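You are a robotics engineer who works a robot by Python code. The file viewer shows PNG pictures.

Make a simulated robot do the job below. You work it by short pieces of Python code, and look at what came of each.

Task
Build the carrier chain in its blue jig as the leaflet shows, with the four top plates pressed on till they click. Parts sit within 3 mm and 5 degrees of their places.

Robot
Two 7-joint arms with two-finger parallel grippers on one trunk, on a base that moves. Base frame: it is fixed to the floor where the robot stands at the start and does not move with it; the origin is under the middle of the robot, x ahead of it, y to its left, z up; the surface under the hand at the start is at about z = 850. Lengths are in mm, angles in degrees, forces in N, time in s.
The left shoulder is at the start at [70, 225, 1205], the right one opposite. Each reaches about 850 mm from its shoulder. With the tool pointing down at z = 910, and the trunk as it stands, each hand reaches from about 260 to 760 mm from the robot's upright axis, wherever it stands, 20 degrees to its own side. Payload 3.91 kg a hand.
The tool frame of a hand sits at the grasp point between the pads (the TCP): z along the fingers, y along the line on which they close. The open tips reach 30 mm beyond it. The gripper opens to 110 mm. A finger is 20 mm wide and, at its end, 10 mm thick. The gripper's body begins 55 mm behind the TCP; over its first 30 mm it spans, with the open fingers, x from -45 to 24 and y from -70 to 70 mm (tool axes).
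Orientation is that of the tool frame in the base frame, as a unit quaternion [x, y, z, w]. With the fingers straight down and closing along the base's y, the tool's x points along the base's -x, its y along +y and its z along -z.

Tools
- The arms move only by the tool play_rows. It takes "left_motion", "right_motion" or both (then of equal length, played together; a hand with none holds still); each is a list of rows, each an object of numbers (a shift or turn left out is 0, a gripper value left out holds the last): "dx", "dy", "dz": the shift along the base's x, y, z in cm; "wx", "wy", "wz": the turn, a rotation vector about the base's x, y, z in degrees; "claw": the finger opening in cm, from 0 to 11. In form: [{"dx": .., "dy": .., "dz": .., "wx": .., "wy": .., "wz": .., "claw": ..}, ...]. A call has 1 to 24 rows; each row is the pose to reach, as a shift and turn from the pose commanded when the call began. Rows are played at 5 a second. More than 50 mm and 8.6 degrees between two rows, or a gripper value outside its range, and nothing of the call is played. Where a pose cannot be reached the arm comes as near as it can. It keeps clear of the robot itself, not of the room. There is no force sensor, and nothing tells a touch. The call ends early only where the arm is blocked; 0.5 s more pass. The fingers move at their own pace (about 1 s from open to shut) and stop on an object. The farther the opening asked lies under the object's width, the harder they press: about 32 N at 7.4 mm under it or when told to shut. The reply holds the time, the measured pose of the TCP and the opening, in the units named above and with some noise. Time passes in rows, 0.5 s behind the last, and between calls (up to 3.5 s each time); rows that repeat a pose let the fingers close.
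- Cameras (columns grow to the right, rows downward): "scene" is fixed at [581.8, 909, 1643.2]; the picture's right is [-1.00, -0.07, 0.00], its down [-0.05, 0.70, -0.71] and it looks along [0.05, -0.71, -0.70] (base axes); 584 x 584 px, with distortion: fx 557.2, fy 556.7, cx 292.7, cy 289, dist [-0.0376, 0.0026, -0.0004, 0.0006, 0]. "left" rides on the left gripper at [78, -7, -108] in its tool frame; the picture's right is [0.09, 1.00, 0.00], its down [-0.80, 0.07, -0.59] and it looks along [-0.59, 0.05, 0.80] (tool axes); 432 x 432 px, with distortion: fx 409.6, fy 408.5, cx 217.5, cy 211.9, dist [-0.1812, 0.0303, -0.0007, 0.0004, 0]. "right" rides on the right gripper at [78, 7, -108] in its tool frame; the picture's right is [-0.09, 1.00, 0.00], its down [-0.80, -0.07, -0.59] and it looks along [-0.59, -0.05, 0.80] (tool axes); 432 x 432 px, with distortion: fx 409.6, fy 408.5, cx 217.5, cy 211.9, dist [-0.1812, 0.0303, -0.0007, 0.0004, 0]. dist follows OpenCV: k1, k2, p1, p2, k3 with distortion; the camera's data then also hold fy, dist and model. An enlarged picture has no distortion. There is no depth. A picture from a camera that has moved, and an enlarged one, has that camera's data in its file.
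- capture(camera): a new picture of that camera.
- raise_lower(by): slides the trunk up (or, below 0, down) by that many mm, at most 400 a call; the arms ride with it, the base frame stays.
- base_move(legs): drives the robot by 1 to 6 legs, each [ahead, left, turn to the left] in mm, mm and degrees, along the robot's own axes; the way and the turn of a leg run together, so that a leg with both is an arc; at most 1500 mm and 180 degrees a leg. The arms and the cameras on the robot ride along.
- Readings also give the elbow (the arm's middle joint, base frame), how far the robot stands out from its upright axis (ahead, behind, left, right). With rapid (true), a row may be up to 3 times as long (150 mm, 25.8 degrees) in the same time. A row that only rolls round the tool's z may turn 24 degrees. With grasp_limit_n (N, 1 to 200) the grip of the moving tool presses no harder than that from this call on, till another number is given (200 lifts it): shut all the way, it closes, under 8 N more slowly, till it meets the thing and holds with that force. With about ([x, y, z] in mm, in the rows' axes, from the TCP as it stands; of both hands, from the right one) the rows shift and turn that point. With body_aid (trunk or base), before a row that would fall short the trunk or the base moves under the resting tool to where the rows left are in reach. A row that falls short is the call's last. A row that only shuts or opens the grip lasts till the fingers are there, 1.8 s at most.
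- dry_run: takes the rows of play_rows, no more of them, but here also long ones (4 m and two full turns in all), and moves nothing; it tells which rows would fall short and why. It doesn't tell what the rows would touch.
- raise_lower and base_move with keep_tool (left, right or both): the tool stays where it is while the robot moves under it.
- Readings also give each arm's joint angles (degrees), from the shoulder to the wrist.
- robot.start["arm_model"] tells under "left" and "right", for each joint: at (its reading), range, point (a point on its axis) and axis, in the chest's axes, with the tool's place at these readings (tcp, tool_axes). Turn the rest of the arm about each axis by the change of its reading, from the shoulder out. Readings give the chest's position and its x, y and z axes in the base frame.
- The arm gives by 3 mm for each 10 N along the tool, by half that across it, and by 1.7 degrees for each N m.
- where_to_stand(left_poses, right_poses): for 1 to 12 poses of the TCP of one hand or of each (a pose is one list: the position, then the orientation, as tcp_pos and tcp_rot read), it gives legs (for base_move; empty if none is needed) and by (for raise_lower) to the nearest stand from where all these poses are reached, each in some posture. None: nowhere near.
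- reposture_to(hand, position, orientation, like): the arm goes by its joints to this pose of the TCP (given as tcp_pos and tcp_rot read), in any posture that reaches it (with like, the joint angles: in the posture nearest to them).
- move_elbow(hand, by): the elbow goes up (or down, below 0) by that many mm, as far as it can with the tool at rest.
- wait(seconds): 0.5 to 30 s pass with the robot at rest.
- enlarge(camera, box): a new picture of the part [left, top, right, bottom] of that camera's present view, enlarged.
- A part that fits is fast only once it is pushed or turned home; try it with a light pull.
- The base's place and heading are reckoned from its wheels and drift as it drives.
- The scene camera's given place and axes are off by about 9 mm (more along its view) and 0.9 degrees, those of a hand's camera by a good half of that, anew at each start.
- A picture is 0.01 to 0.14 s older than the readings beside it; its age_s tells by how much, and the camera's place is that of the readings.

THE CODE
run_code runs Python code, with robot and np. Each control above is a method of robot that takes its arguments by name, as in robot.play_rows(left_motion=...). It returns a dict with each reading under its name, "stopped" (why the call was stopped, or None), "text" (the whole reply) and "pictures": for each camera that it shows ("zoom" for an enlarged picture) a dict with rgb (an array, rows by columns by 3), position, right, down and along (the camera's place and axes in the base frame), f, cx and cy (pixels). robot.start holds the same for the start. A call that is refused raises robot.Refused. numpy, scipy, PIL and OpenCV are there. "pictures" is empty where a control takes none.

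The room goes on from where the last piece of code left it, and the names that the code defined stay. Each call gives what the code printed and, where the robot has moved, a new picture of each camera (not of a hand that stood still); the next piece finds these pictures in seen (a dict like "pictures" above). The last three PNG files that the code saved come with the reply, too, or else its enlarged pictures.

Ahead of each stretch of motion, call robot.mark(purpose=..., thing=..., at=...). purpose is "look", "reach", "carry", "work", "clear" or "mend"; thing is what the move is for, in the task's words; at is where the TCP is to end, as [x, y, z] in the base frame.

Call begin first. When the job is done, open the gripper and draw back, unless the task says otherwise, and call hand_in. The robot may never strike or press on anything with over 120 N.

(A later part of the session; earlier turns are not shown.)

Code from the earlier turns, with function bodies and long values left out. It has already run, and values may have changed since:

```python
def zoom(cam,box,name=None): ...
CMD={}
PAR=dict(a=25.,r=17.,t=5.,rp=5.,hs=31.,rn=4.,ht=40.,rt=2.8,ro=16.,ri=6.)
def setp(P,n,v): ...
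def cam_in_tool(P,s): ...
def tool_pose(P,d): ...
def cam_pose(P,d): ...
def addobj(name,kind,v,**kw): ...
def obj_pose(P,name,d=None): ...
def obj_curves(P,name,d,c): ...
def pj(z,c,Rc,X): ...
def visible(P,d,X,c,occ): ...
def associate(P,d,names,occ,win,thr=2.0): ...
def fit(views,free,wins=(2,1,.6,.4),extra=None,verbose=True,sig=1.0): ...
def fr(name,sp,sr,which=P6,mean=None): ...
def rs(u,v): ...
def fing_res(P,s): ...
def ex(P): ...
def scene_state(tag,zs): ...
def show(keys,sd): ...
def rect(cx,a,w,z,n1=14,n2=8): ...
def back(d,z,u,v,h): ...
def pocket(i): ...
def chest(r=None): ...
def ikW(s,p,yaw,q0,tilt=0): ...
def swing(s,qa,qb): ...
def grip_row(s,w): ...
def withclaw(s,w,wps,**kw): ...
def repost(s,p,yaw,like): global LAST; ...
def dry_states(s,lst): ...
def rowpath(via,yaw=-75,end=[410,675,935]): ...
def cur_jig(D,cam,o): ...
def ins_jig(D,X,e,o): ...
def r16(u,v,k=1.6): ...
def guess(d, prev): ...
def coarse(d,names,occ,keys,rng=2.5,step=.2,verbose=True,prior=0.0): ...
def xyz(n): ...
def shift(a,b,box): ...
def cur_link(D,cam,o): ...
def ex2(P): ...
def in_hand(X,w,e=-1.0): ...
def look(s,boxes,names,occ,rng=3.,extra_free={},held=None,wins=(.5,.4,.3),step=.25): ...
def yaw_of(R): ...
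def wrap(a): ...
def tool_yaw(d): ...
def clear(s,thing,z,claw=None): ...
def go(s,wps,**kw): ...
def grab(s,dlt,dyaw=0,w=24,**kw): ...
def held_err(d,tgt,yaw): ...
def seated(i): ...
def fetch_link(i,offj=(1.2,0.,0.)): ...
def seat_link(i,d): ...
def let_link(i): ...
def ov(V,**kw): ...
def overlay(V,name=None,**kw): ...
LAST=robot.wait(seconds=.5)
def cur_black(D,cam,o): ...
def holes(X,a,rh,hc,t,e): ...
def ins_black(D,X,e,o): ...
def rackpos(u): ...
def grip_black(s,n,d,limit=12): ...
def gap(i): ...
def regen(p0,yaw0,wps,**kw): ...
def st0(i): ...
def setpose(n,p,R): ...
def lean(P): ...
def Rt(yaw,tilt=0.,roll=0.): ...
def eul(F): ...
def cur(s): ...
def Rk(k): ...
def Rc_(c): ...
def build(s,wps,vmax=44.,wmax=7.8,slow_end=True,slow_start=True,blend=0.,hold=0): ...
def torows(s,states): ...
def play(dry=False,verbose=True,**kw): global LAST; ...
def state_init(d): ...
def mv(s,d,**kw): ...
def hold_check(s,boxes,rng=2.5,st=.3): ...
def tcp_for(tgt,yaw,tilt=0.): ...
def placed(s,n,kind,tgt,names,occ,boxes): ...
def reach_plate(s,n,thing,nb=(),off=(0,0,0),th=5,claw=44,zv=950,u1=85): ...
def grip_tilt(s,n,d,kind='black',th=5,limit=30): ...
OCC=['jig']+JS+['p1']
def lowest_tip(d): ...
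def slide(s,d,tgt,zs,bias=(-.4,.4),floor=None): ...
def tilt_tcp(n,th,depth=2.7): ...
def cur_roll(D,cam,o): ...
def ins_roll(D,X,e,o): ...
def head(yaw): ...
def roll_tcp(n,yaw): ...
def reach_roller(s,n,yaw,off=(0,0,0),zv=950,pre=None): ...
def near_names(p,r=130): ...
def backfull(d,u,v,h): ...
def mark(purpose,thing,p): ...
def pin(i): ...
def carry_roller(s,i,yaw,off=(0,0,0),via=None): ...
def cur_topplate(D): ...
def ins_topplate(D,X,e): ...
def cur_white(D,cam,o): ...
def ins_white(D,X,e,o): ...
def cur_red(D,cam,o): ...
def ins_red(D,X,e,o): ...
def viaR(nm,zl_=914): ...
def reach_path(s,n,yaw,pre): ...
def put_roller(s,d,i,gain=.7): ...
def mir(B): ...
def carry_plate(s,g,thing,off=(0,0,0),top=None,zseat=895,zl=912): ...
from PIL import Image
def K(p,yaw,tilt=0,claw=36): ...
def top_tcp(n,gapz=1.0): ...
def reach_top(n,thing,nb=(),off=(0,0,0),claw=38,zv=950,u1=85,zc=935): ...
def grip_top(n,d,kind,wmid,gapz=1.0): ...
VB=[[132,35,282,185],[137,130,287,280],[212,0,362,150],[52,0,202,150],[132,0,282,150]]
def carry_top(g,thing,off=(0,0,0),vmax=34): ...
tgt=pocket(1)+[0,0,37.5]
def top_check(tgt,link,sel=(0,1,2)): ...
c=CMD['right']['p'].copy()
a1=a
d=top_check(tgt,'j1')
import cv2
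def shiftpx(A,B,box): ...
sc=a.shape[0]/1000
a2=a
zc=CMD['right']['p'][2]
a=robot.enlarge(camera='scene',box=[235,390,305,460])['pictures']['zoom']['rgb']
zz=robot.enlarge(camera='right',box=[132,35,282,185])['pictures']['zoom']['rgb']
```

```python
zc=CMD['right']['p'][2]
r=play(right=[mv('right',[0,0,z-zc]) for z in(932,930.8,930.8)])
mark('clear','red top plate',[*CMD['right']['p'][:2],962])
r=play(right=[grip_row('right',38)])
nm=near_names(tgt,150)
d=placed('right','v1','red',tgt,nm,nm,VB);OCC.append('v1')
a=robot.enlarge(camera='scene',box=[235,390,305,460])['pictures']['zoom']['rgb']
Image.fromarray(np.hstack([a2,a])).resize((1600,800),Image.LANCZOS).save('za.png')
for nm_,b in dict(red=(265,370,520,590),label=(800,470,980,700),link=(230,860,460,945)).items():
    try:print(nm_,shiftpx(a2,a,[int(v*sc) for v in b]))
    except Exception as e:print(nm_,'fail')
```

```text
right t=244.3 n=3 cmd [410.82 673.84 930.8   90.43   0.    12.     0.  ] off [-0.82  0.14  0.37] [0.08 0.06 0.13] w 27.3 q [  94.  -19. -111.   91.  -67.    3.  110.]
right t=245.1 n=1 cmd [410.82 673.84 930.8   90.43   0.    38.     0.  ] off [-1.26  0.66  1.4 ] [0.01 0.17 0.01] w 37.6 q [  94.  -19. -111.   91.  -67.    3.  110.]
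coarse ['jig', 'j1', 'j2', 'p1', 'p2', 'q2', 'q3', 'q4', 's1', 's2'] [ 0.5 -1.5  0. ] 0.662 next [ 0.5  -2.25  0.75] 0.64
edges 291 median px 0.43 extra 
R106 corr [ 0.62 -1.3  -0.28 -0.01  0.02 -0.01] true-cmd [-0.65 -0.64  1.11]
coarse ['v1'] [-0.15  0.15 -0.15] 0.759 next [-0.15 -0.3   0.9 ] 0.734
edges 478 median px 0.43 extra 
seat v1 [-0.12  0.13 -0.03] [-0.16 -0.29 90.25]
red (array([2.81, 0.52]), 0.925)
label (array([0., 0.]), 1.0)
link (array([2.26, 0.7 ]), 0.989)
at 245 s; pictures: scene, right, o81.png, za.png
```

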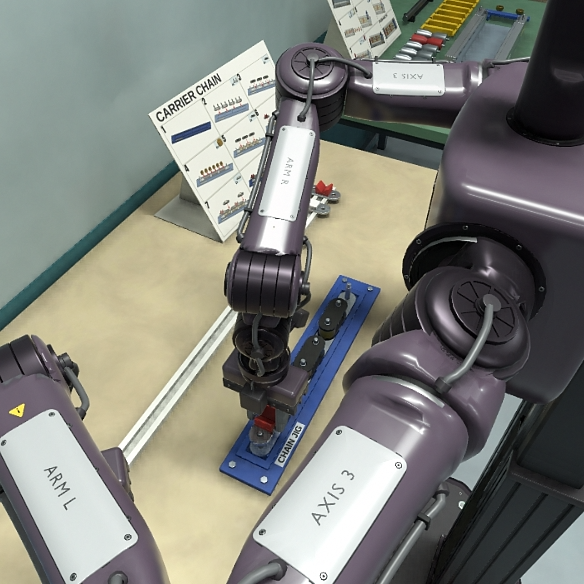

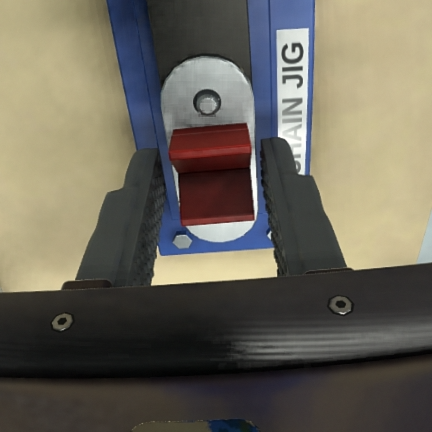

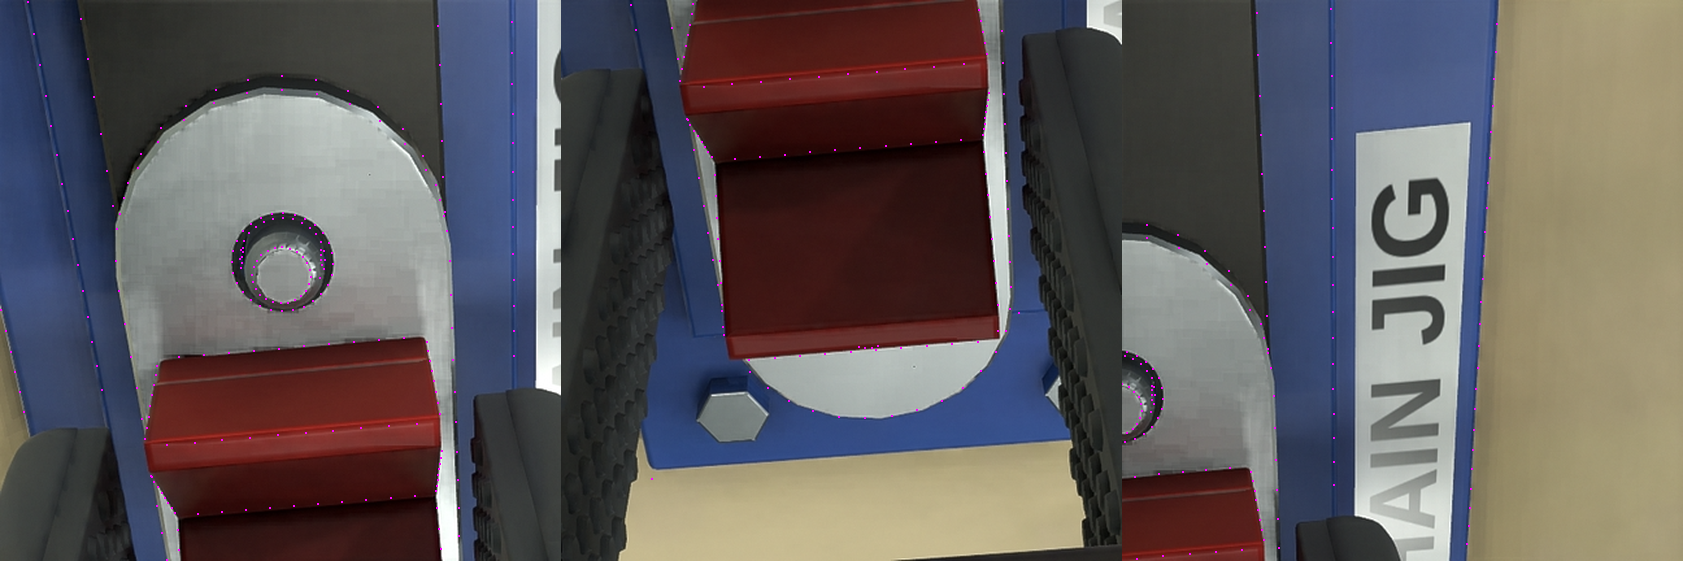

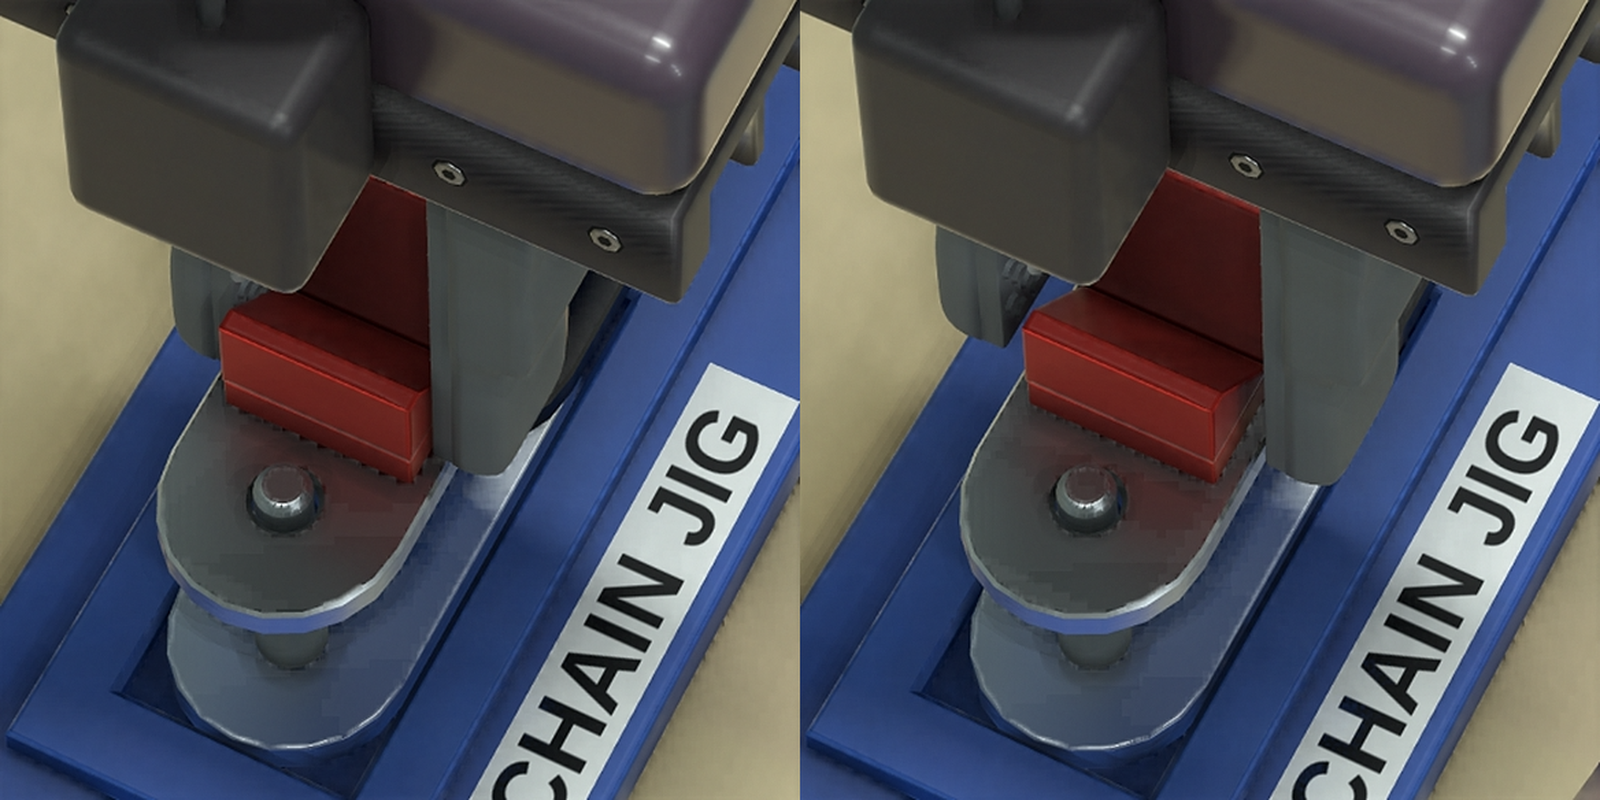

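```python
r=clear('right','red top plate',962)
d=reach_top('t4','red top plate',['t3'],off=(0,1.8,-.5))
print('to go',top_tcp('t4')-tool_pose(PAR,d)[0],wrap(PAR['t4.rz']-tool_yaw(d)))
```

```text
right t=245.8 n=1 cmd [410.82 673.84 962.    90.43   0.    38.     0.  ] off [-1.94 -0.16  1.46] [0.07 0.16 0.02] w 37.6 q [  97.  -18. -107.   93.  -70.    5.  111.]
right t=250.4 n=17 cmd [592.62  53.69 906.61   0.07   0.    38.     0.  ] off [-0.63 -0.18  1.1 ] [-0.09  0.04  0.37] w 37.6 q [  97.   66. -124.   80.  -63.    7.  105.]
coarse ['t4', 't3', 'rail'] [ 2.   -0.75 -0.5 ] 0.684 next [ 1.5 -1.   0.5] 0.667
edges 501 median px 0.42 extra 
R107 corr [ 2.17 -0.58 -1.08  0.   -0.04  0.01] true-cmd [ 1.54 -0.76  0.02]
to go [-1.47 -0.77 -8.52] -0.28151574745976404
at 250 s; pictures: scene, right, o82.png
```

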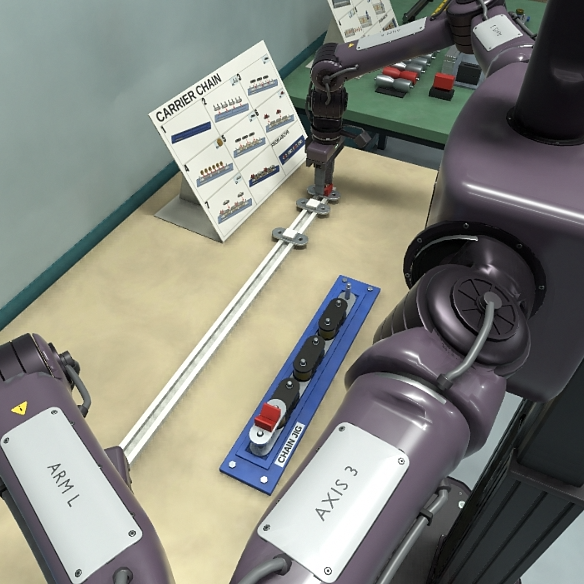

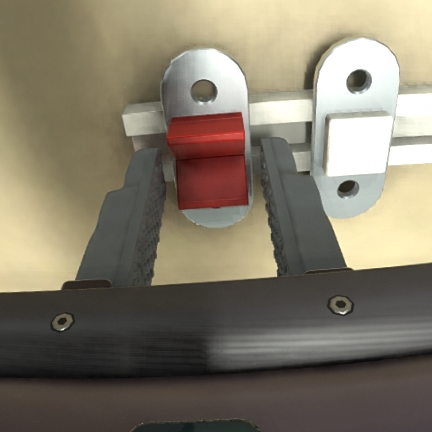

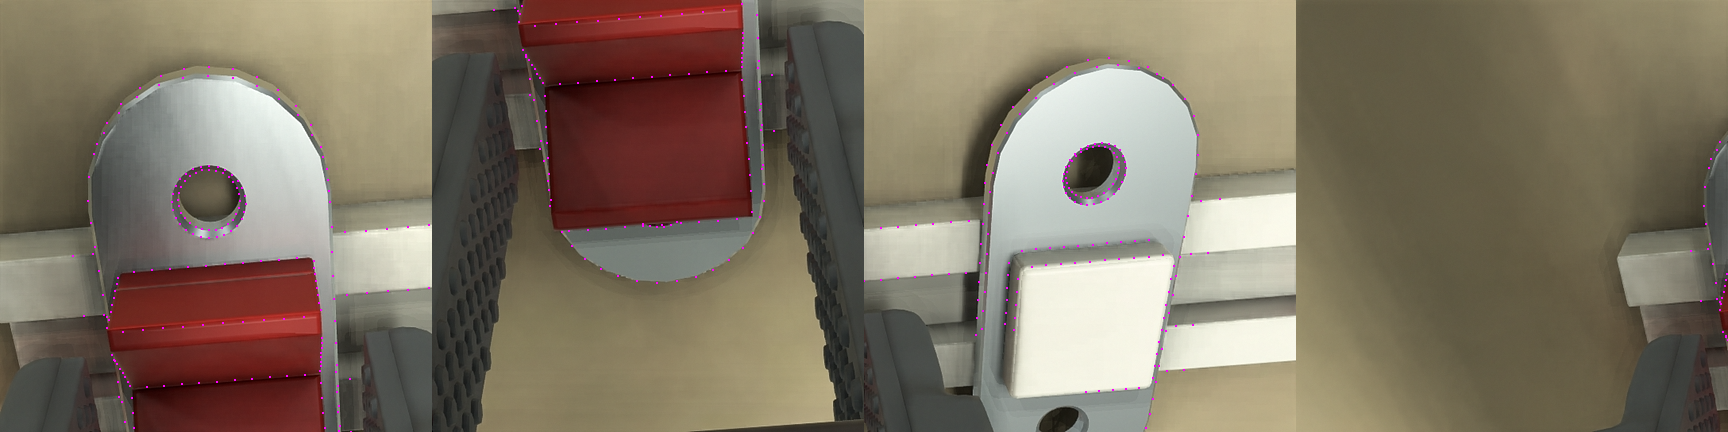

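```python
d=grip_top('t4',d,'red',34,gapz=.3)
```

```text
grasp step [-1.47 -0.77 -9.22] -0.28151574745976404
right t=251.8 n=4 cmd [591.37  53.04 897.4   -0.21   0.    12.     0.  ] off [-1.03  0.23  0.5 ] [-0.15  0.22  0.27] w 27.6 q [  95.   65. -123.   80.  -62.    7.  105.]
coarse ['h'] [ 0.3 -0.1  0.3] 0.677 next [ 0.7 -0.1 -0.7] 0.653
edges 199 median px 0.47 extra 
held [  0.31  -0.06 -30.87   0.08  -0.07   0.01]
at 252 s; pictures: scene, right, o83.png
```

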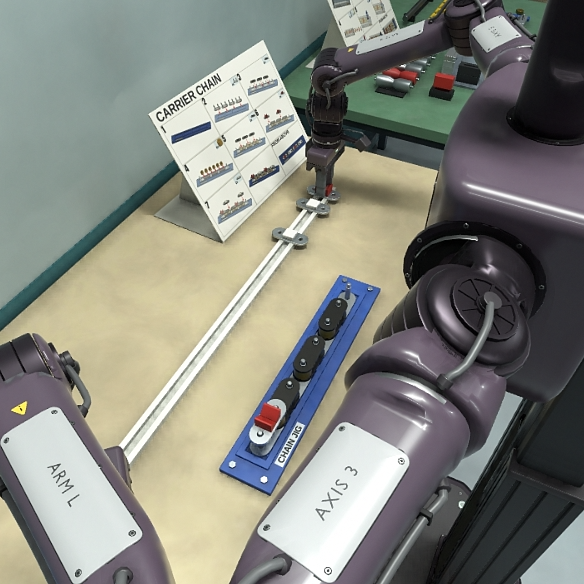

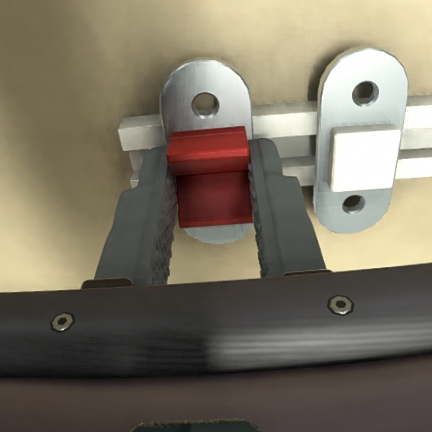

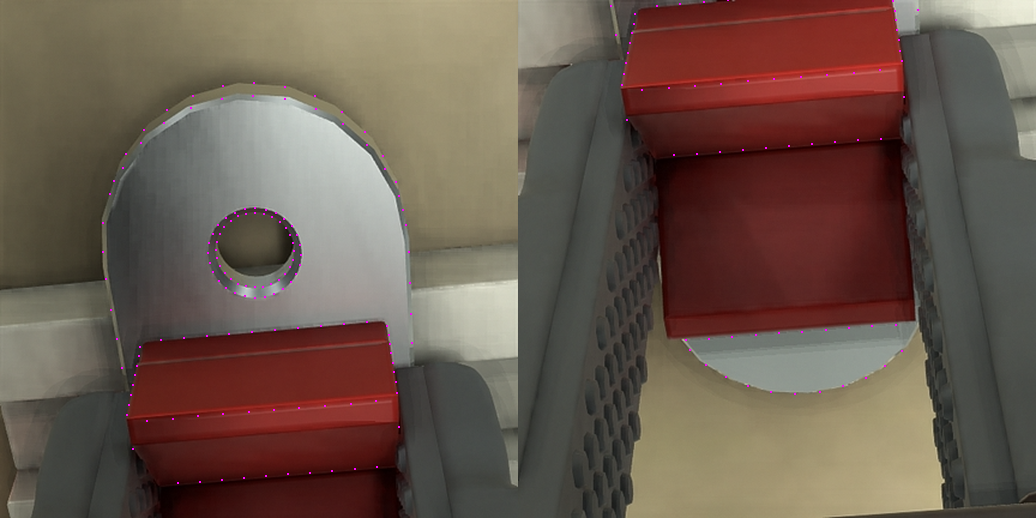

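```python
d=carry_top(pocket(3),'red top plate',off=(1.2,-.8,-1.2))
```

```text
right t=256.2 n=17 cmd [411.24 470.92 943.37  90.15   0.    12.     0.  ] off [-1.49 -0.14  1.5 ] [0.01 0.07 0.04] w 27.6 q [  95.   20. -114.  127.  -69.   -9.  104.]
coarse ['h'] [-0. -0. -0.] 0.749 next [-0.45 -0.    0.9 ] 0.723
coarse ['jig', 'j2', 'j3', 'j4', 'p2', 'p3', 'q3', 'q4', 'q5', 'q6', 'q7', 's2', 's3'] [0.   0.25 0.25] 0.685 next [ 0.   1.  -0.5] 0.682
edges 856 median px 0.46 extra 
R109 corr [ 0.07 -0.02  0.58  0.03  0.01  0.13] true-cmd [-1.42 -0.16  2.07] held [  0.17  -0.06 -30.59   0.09  -0.11   0.06]
(array([  0.27,   1.07, -50.95]), np.float64(-0.21230638982315497)) tilt [0.15 0.16 0.22]
at 256 s; pictures: scene, right, o84.png
```

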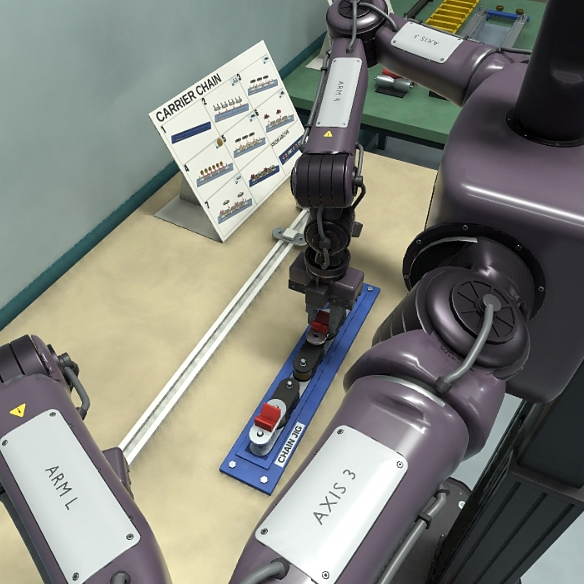

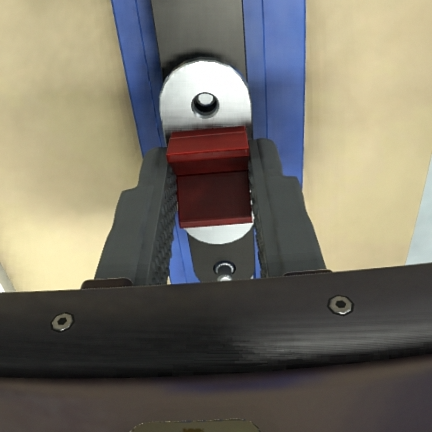

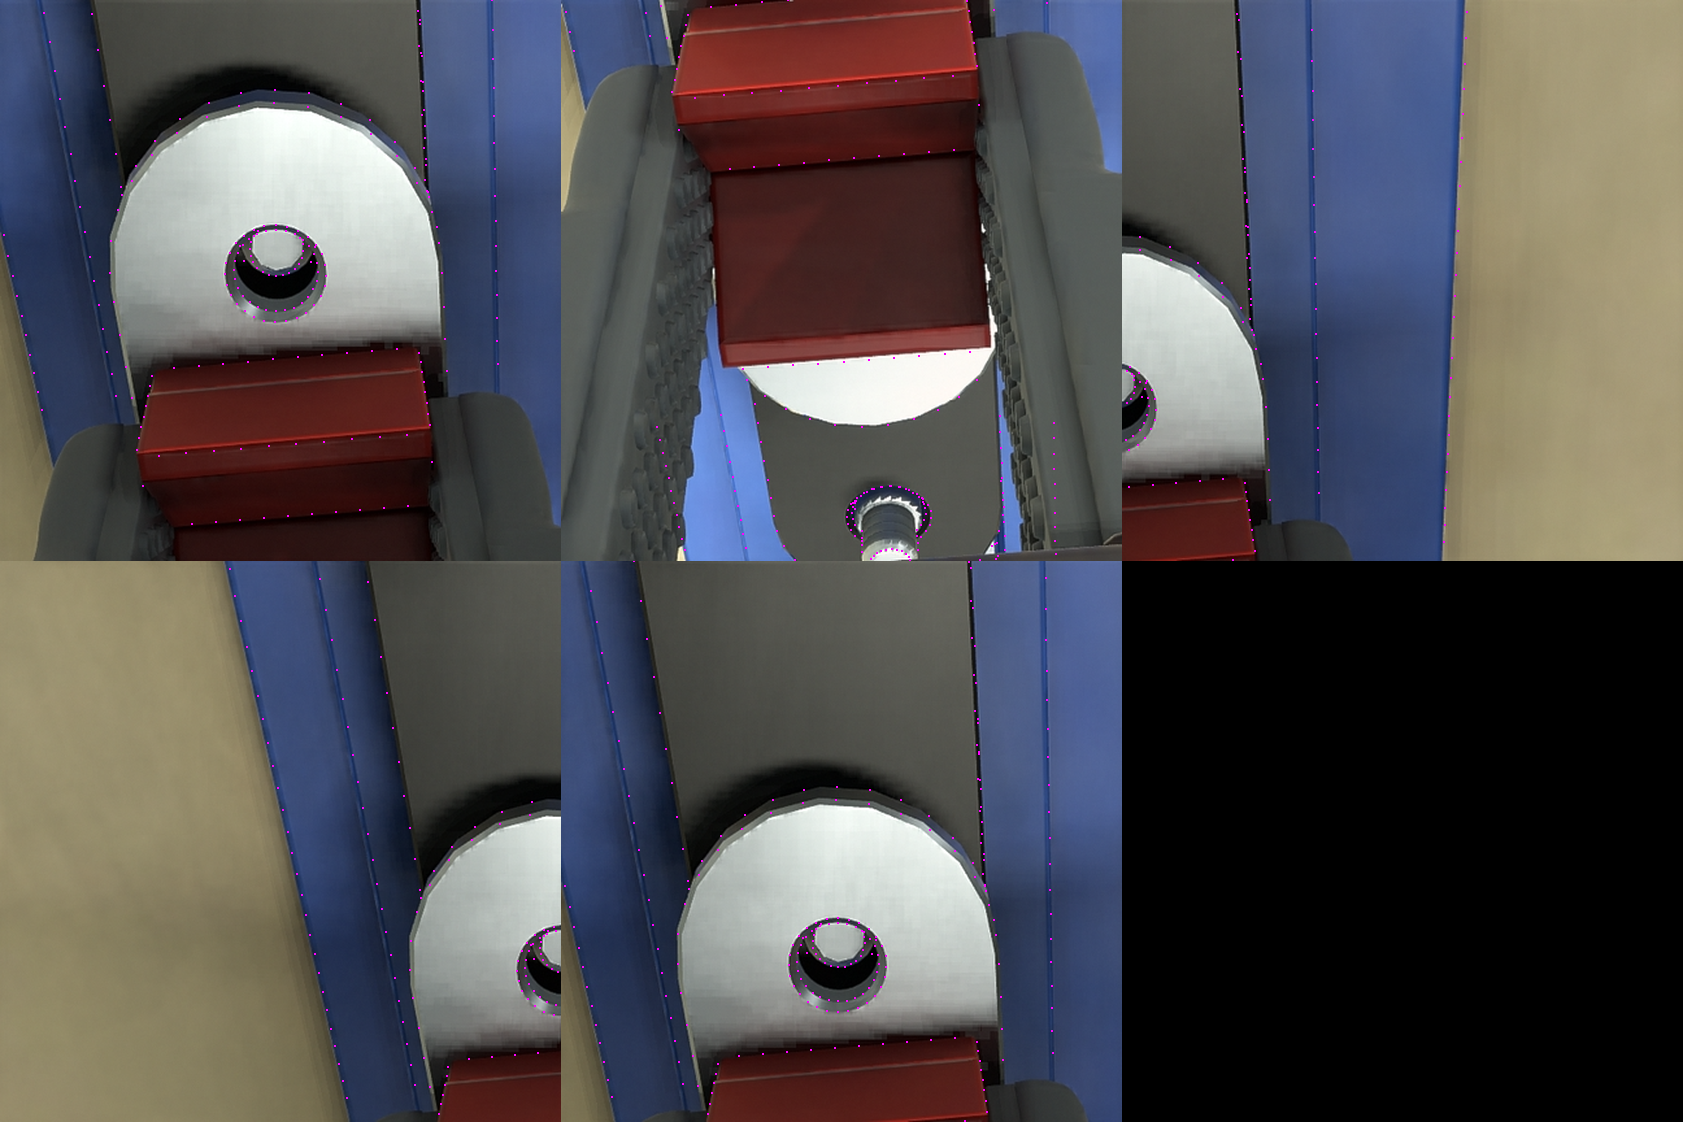

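```python
tgt=pocket(3)+[0,0,37.5]
r=slide('right',d,tgt+[0,0,.8],(-2,-4.5,-7,-10),bias=(0,-.35))
d=top_check(tgt,'j3')
SB=[283,295,353,365]
def szoom(SB):return robot.enlarge(camera='scene',box=SB)['pictures']['zoom']['rgb']
a0=szoom(SB);Image.fromarray(a0).resize((1000,1000),Image.LANCZOS).save('za.png')
```

```text
slide [0.27 0.72 0.  ] -12.449728600175309
right t=257.5 n=5 cmd [411.51 471.65 930.92  89.94   0.    12.     0.  ] off [-1.06 -0.18  1.91] [-0.    0.15  0.25] w 27.6 q [  94.   19. -115.  125.  -68.  -10.  103.]
coarse ['h'] [-0.   -0.   -0.15] 0.745 next [ 0.45 -0.   -1.05] 0.713
coarse ['jig', 'j2', 'j3', 'j4', 'p2', 'p3', 'q3', 'q4', 'q5', 'q6', 'q7', 's2', 's3'] [0.  0.5 0. ] 0.695 next [-0.25  0.25  1.  ] 0.68
edges 725 median px 0.38 extra 
R110 corr [-0.02  0.72 -0.2  -0.04  0.    0.04] true-cmd [-1.08  0.54  1.7 ] held [  0.15  -0.04 -30.56   0.12  -0.11   0.09]
err (array([-0.28, -0.28, -0.66]), np.float64(-0.14778075788471767)) tilt [0.08 0.27 0.16]
at 257 s; pictures: scene, right, o85.png, za.png
```

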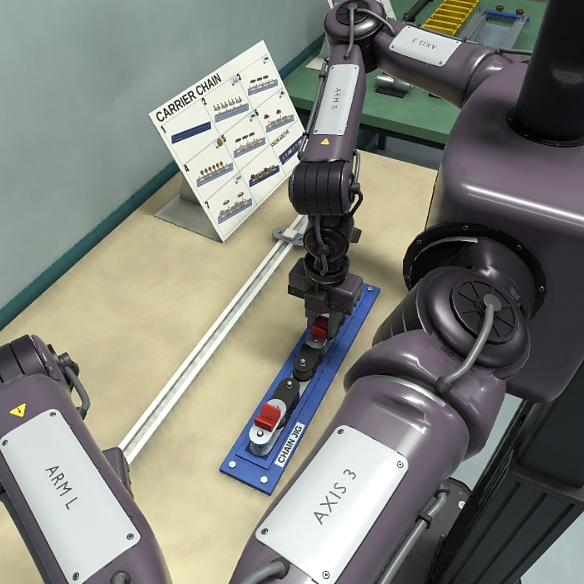

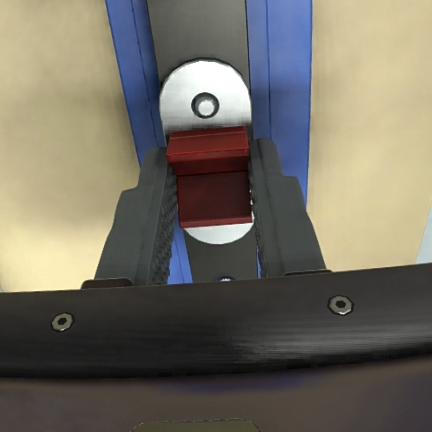

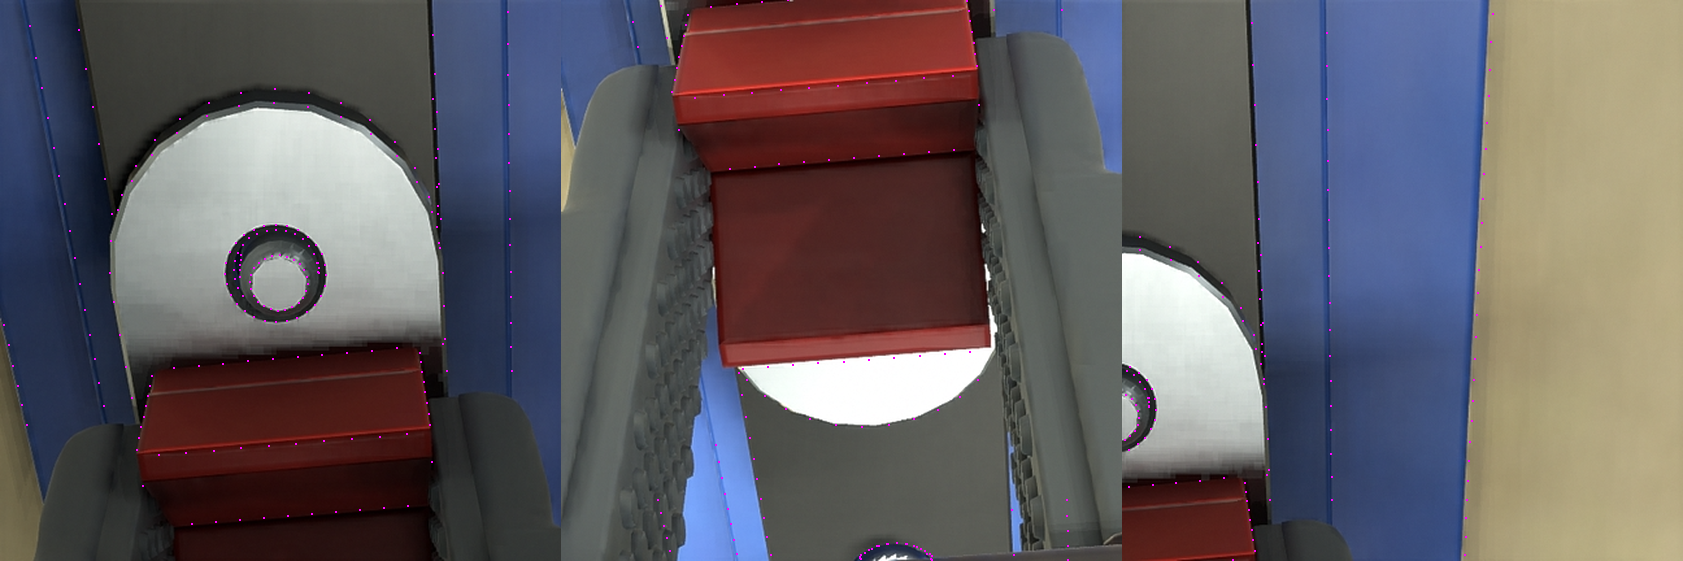

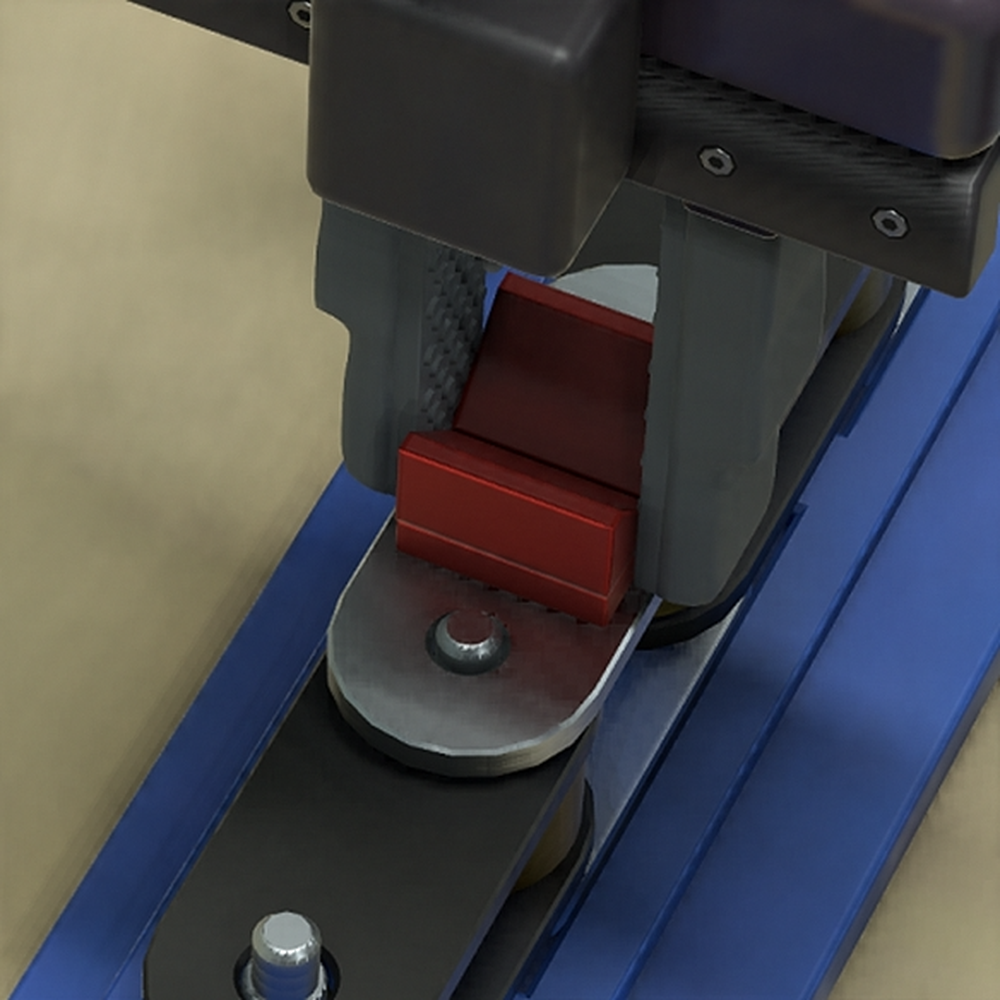

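```python
def press_pull(tgt,thing,SB,boxes,depth=12.,pull=2.3):
    c=CMD['right']['p'].copy();e=held_err(d,tgt,PAR['jig.rz'])[0]
    mark('work',thing,[c[0],c[1],tgt[2]+30.5]);A0=szoom(SB);Z0=zoom('right',[175,70,235,130])
    play(right=[mv('right',[0,0,z]) for z in(-3,-6.5,-10,-depth,-depth)])
    A1=szoom(SB);Z1=zoom('right',[175,70,235,130])
    if LAST['stopped']:return
    zt=c[2]+max(e[2],-1.6)*.8-.5+pull;zc=CMD['right']['p'][2]
    play(right=[mv('right',[0,0,z-zc]) for z in(zc+6,zt-3.5,zt-1,zt,zt)])
    A2=szoom(SB);Z2=zoom('right',[175,70,235,130])
    Image.fromarray(np.hstack([A0,A1,A2])).save('za.png')
    Image.fromarray(np.hstack([np.clip(z['im'],0,255).astype(np.uint8) for z in(Z0,Z1,Z2)])).save('zb.png')
    for nm_,b in boxes.items():
        try:print(nm_,'press',shiftpx(A0,A1,[int(v*sc) for v in b]),'pull',shiftpx(A1,A2,[int(v*sc) for v in b]))
        except Exception as ex_:print(nm_,'fail')
    return A0,A1,A2,zt
PP=press_pull(tgt,'red top plate',SB,dict(red=(390,430,630,620),link=(610,620,760,790),jig=(780,480,950,750),pin=(440,610,500,660)))
```

```text
right t=258.5 n=5 cmd [411.51 471.65 918.92  89.94   0.    12.     0.  ] off [-1.18  0.76 11.63] [-0.08  0.08  0.37] w 27.4 q [  93.   19. -115.  125.  -68.  -11.  102.]
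right t=259.6 n=5 cmd [411.51 471.65 932.19  89.94   0.    12.     0.  ] off [-0.63 -0.49 -1.5 ] [-0.13  0.24  0.28] w 27.3 q [  93.   19. -115.  125.  -69.  -10.  103.]
Traceback (most recent call last):
  File "code126", line 16, in <module>
    PP=press_pull(tgt,'red top plate',SB,dict(red=(390,430,630,620),link=(610,620,760,790),jig=(780,480,950,750),pin=(440,610,500,660)))
  File "code126", line 11, in press_pull
    Image.fromarray(np.hstack([np.clip(z['im'],0,255).astype(np.uint8) for z in(Z0,Z1,Z2)])).save('zb.png')
                                       ~^^^^^^
KeyError: 'im'
at 260 s; pictures: scene, za.png
```

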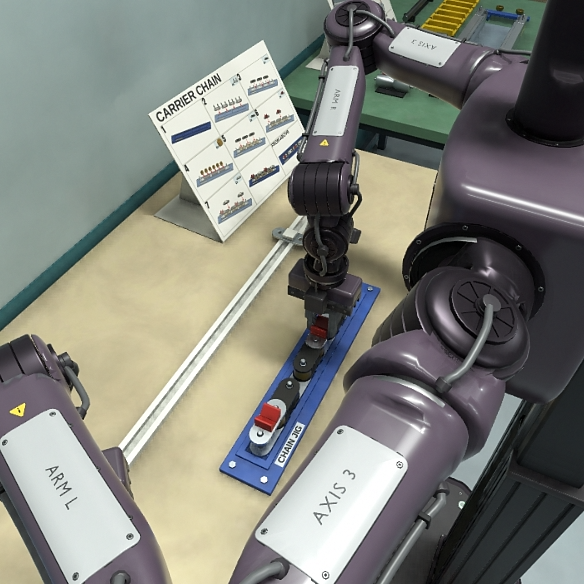

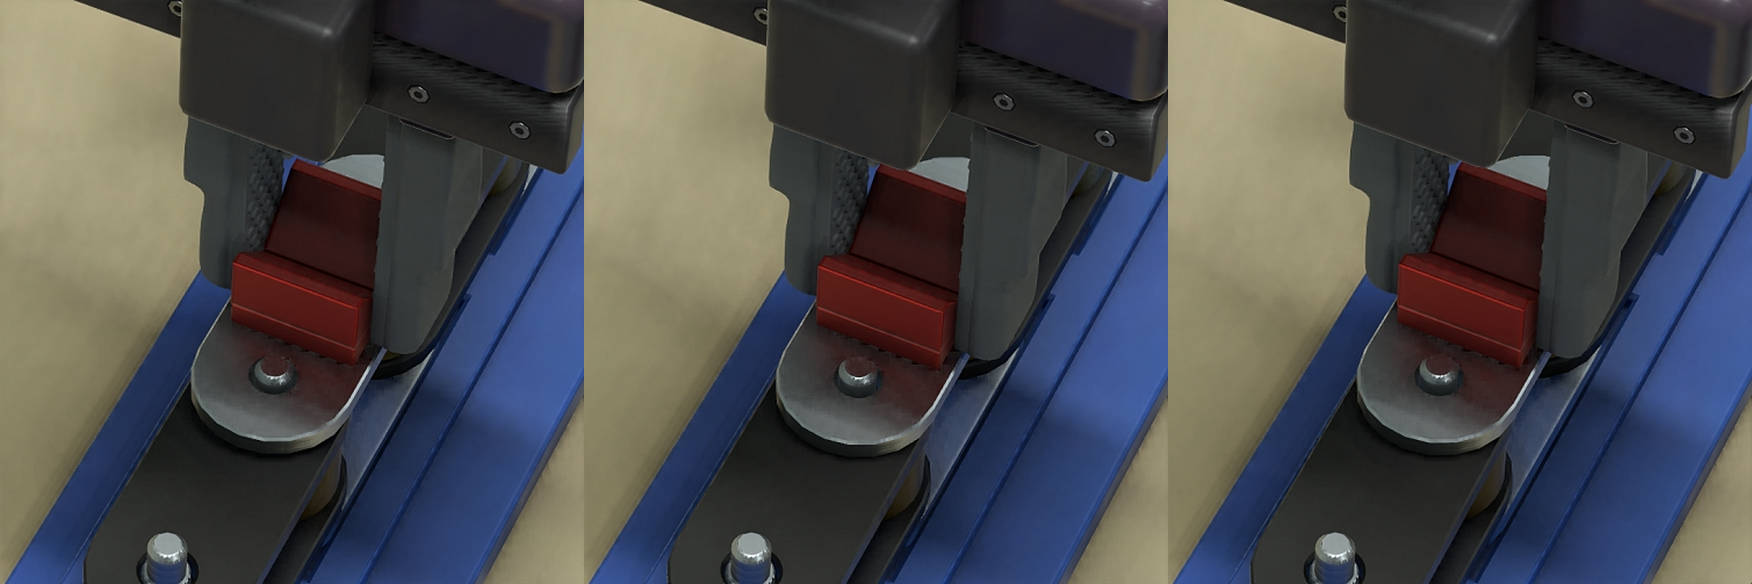

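```python
I=np.array(Image.open('za.png'));A0,A1,A2=I[:,:584],I[:,584:1168],I[:,1168:]
def shifts(A0,A1,A2,boxes):
    for nm_,b in boxes.items():
        try:print(nm_,'press',shiftpx(A0,A1,[int(v*sc) for v in b]),'pull',shiftpx(A1,A2,[int(v*sc) for v in b]))
        except Exception as ex_:print(nm_,'fail')
BX=dict(red=(400,430,630,620),plate=(330,650,600,790),link=(615,650,720,790),lowblack=(540,780,610,900),jig=(780,520,950,750),pin=(445,612,495,658),hand=(680,130,930,260))
shifts(A0,A1,A2,BX)
d=top_check(tgt,'j3')
z=zoom('right',[175,70,235,130]);print(z.keys())
Image.fromarray(np.hstack([A[330:530,220:420] for A in (A0,A1,A2)])).resize((1800,600),Image.LANCZOS).save('zb.png')
```

```text
red press (array([0.45, 3.14]), 0.96) pull (array([-2.74, -1.71]), 0.975)
plate press (array([1.11, 3.17]), 0.98) pull (array([-3.11, -1.88]), 0.993)
link press (array([ 1.06, -0.23]), 0.906) pull (array([-1.88, -2.33]), 0.905)
lowblack press (array([-0.57,  0.54]), 0.972) pull (array([-2.37, -0.92]), 0.932)
jig press (array([-0.22,  0.33]), 0.998) pull (array([ 0.17, -0.19]), 0.997)
pin press (array([0.07, 0.62]), 0.983) pull (array([-3.06, -1.91]), 0.987)
hand press (array([1.27, 7.7 ]), 0.963) pull (array([-4.72, -2.76]), 0.926)
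coarse ['h'] [-0.   -0.    0.45] 0.735 next [-0.3 -0.   1.5] 0.707
coarse ['jig', 'j2', 'j3', 'j4', 'p2', 'p3', 'q3', 'q4', 'q5', 'q6', 'q7', 's2', 's3'] [-0.5   0.75  1.25] 0.692 next [-0.5   0.25  2.25] 0.672
edges 724 median px 0.39 extra 
R111 corr [-0.62  0.53  1.66  0.01 -0.04  0.01] true-cmd [-1.25  0.04  0.15] held [  0.12   0.01 -29.86   0.11  -0.12   0.27]
err (array([-0.04,  0.29, -1.08]), np.float64(-0.33127506030257337)) tilt [0.   0.31 0.34]
dict_keys(['position', 'right', 'down', 'along', 'f', 'cx', 'cy', 'age_s', 'rgb'])
at 260 s; pictures: o86.png, zb.png
```

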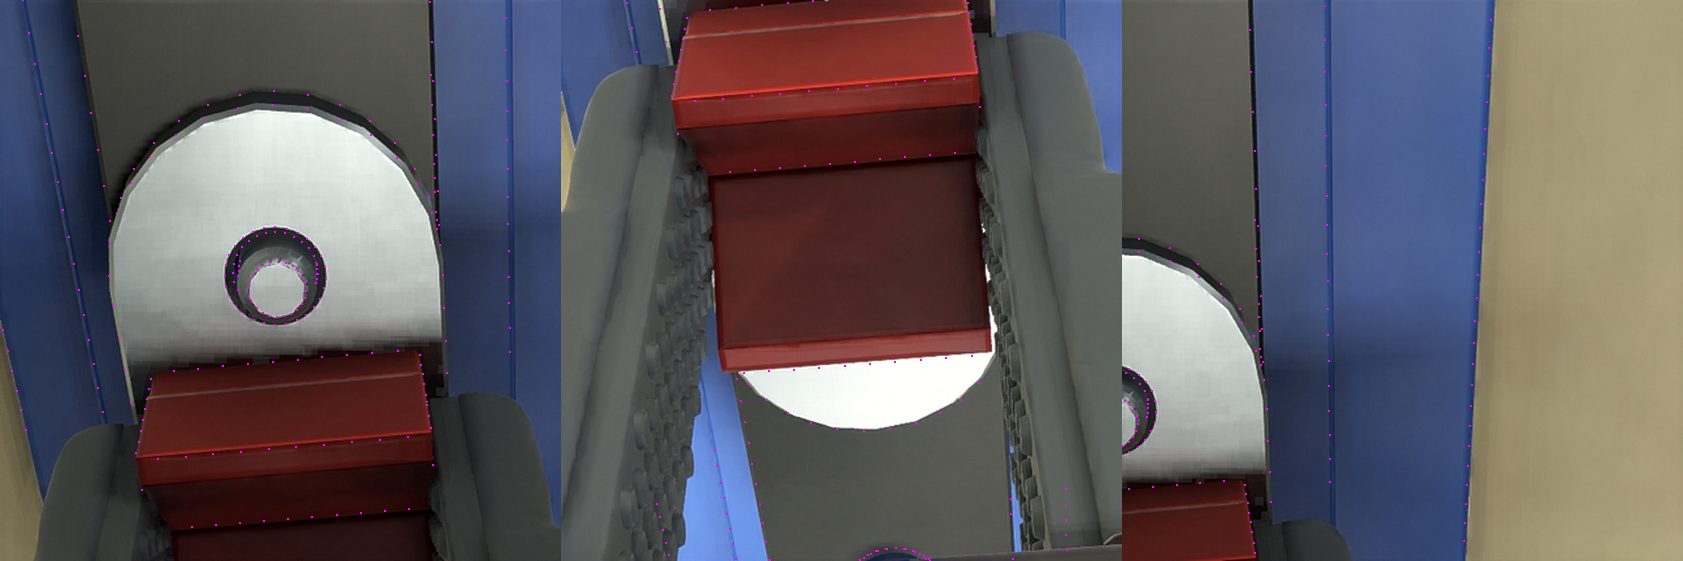

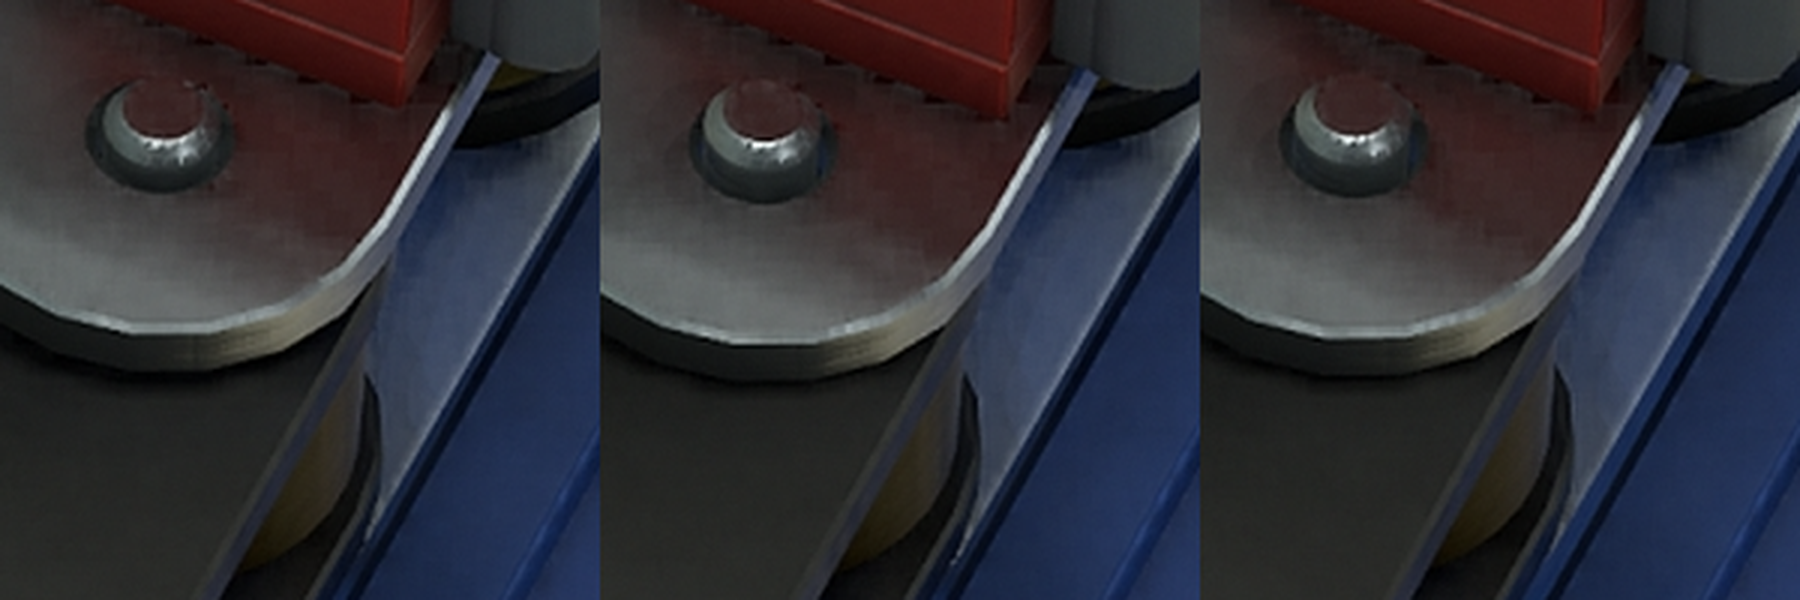

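```python
r=play(right=[mv('right',[-.2,0,z]) for z in(1.2,2,2)])
A3=szoom(SB);shifts(A0,A1,A3,BX)
Image.fromarray(np.hstack([A[330:530,220:420] for A in (A0,A1,A3)])).resize((1800,600),Image.LANCZOS).save('zb.png')
Image.fromarray(np.hstack([z['rgb'],zoom('right',[175,70,235,130])['rgb']])).save('za.png')
```

```text
right t=260.4 n=3 cmd [411.31 471.65 934.19  89.94   0.    12.     0.  ] off [0.72 0.59 1.35] [-0.04  0.02  0.27] w 27.3 q [  94.   19. -114.  126.  -69.  -10.  103.]
red press (array([0.45, 3.14]), 0.96) pull (array([ -2.92, -15.6 ]), 0.945)
plate press (array([1.11, 3.17]), 0.98) pull (array([ -3.01, -13.95]), 0.878)
link press (array([ 1.06, -0.23]), 0.906) pull (array([-3.26,  0.96]), 0.765)
lowblack press (array([-0.57,  0.54]), 0.972) pull (array([-2.62,  0.12]), 0.905)
jig press (array([-0.22,  0.33]), 0.998) pull (array([-0.65,  1.32]), 0.995)
pin press (array([0.07, 0.62]), 0.983) pull (array([-3.74, -1.3 ]), 0.664)
hand press (array([1.27, 7.7 ]), 0.963) pull (array([  9.56, -13.05]), 0.555)
at 260 s; pictures: scene, right, zb.png, za.png
```

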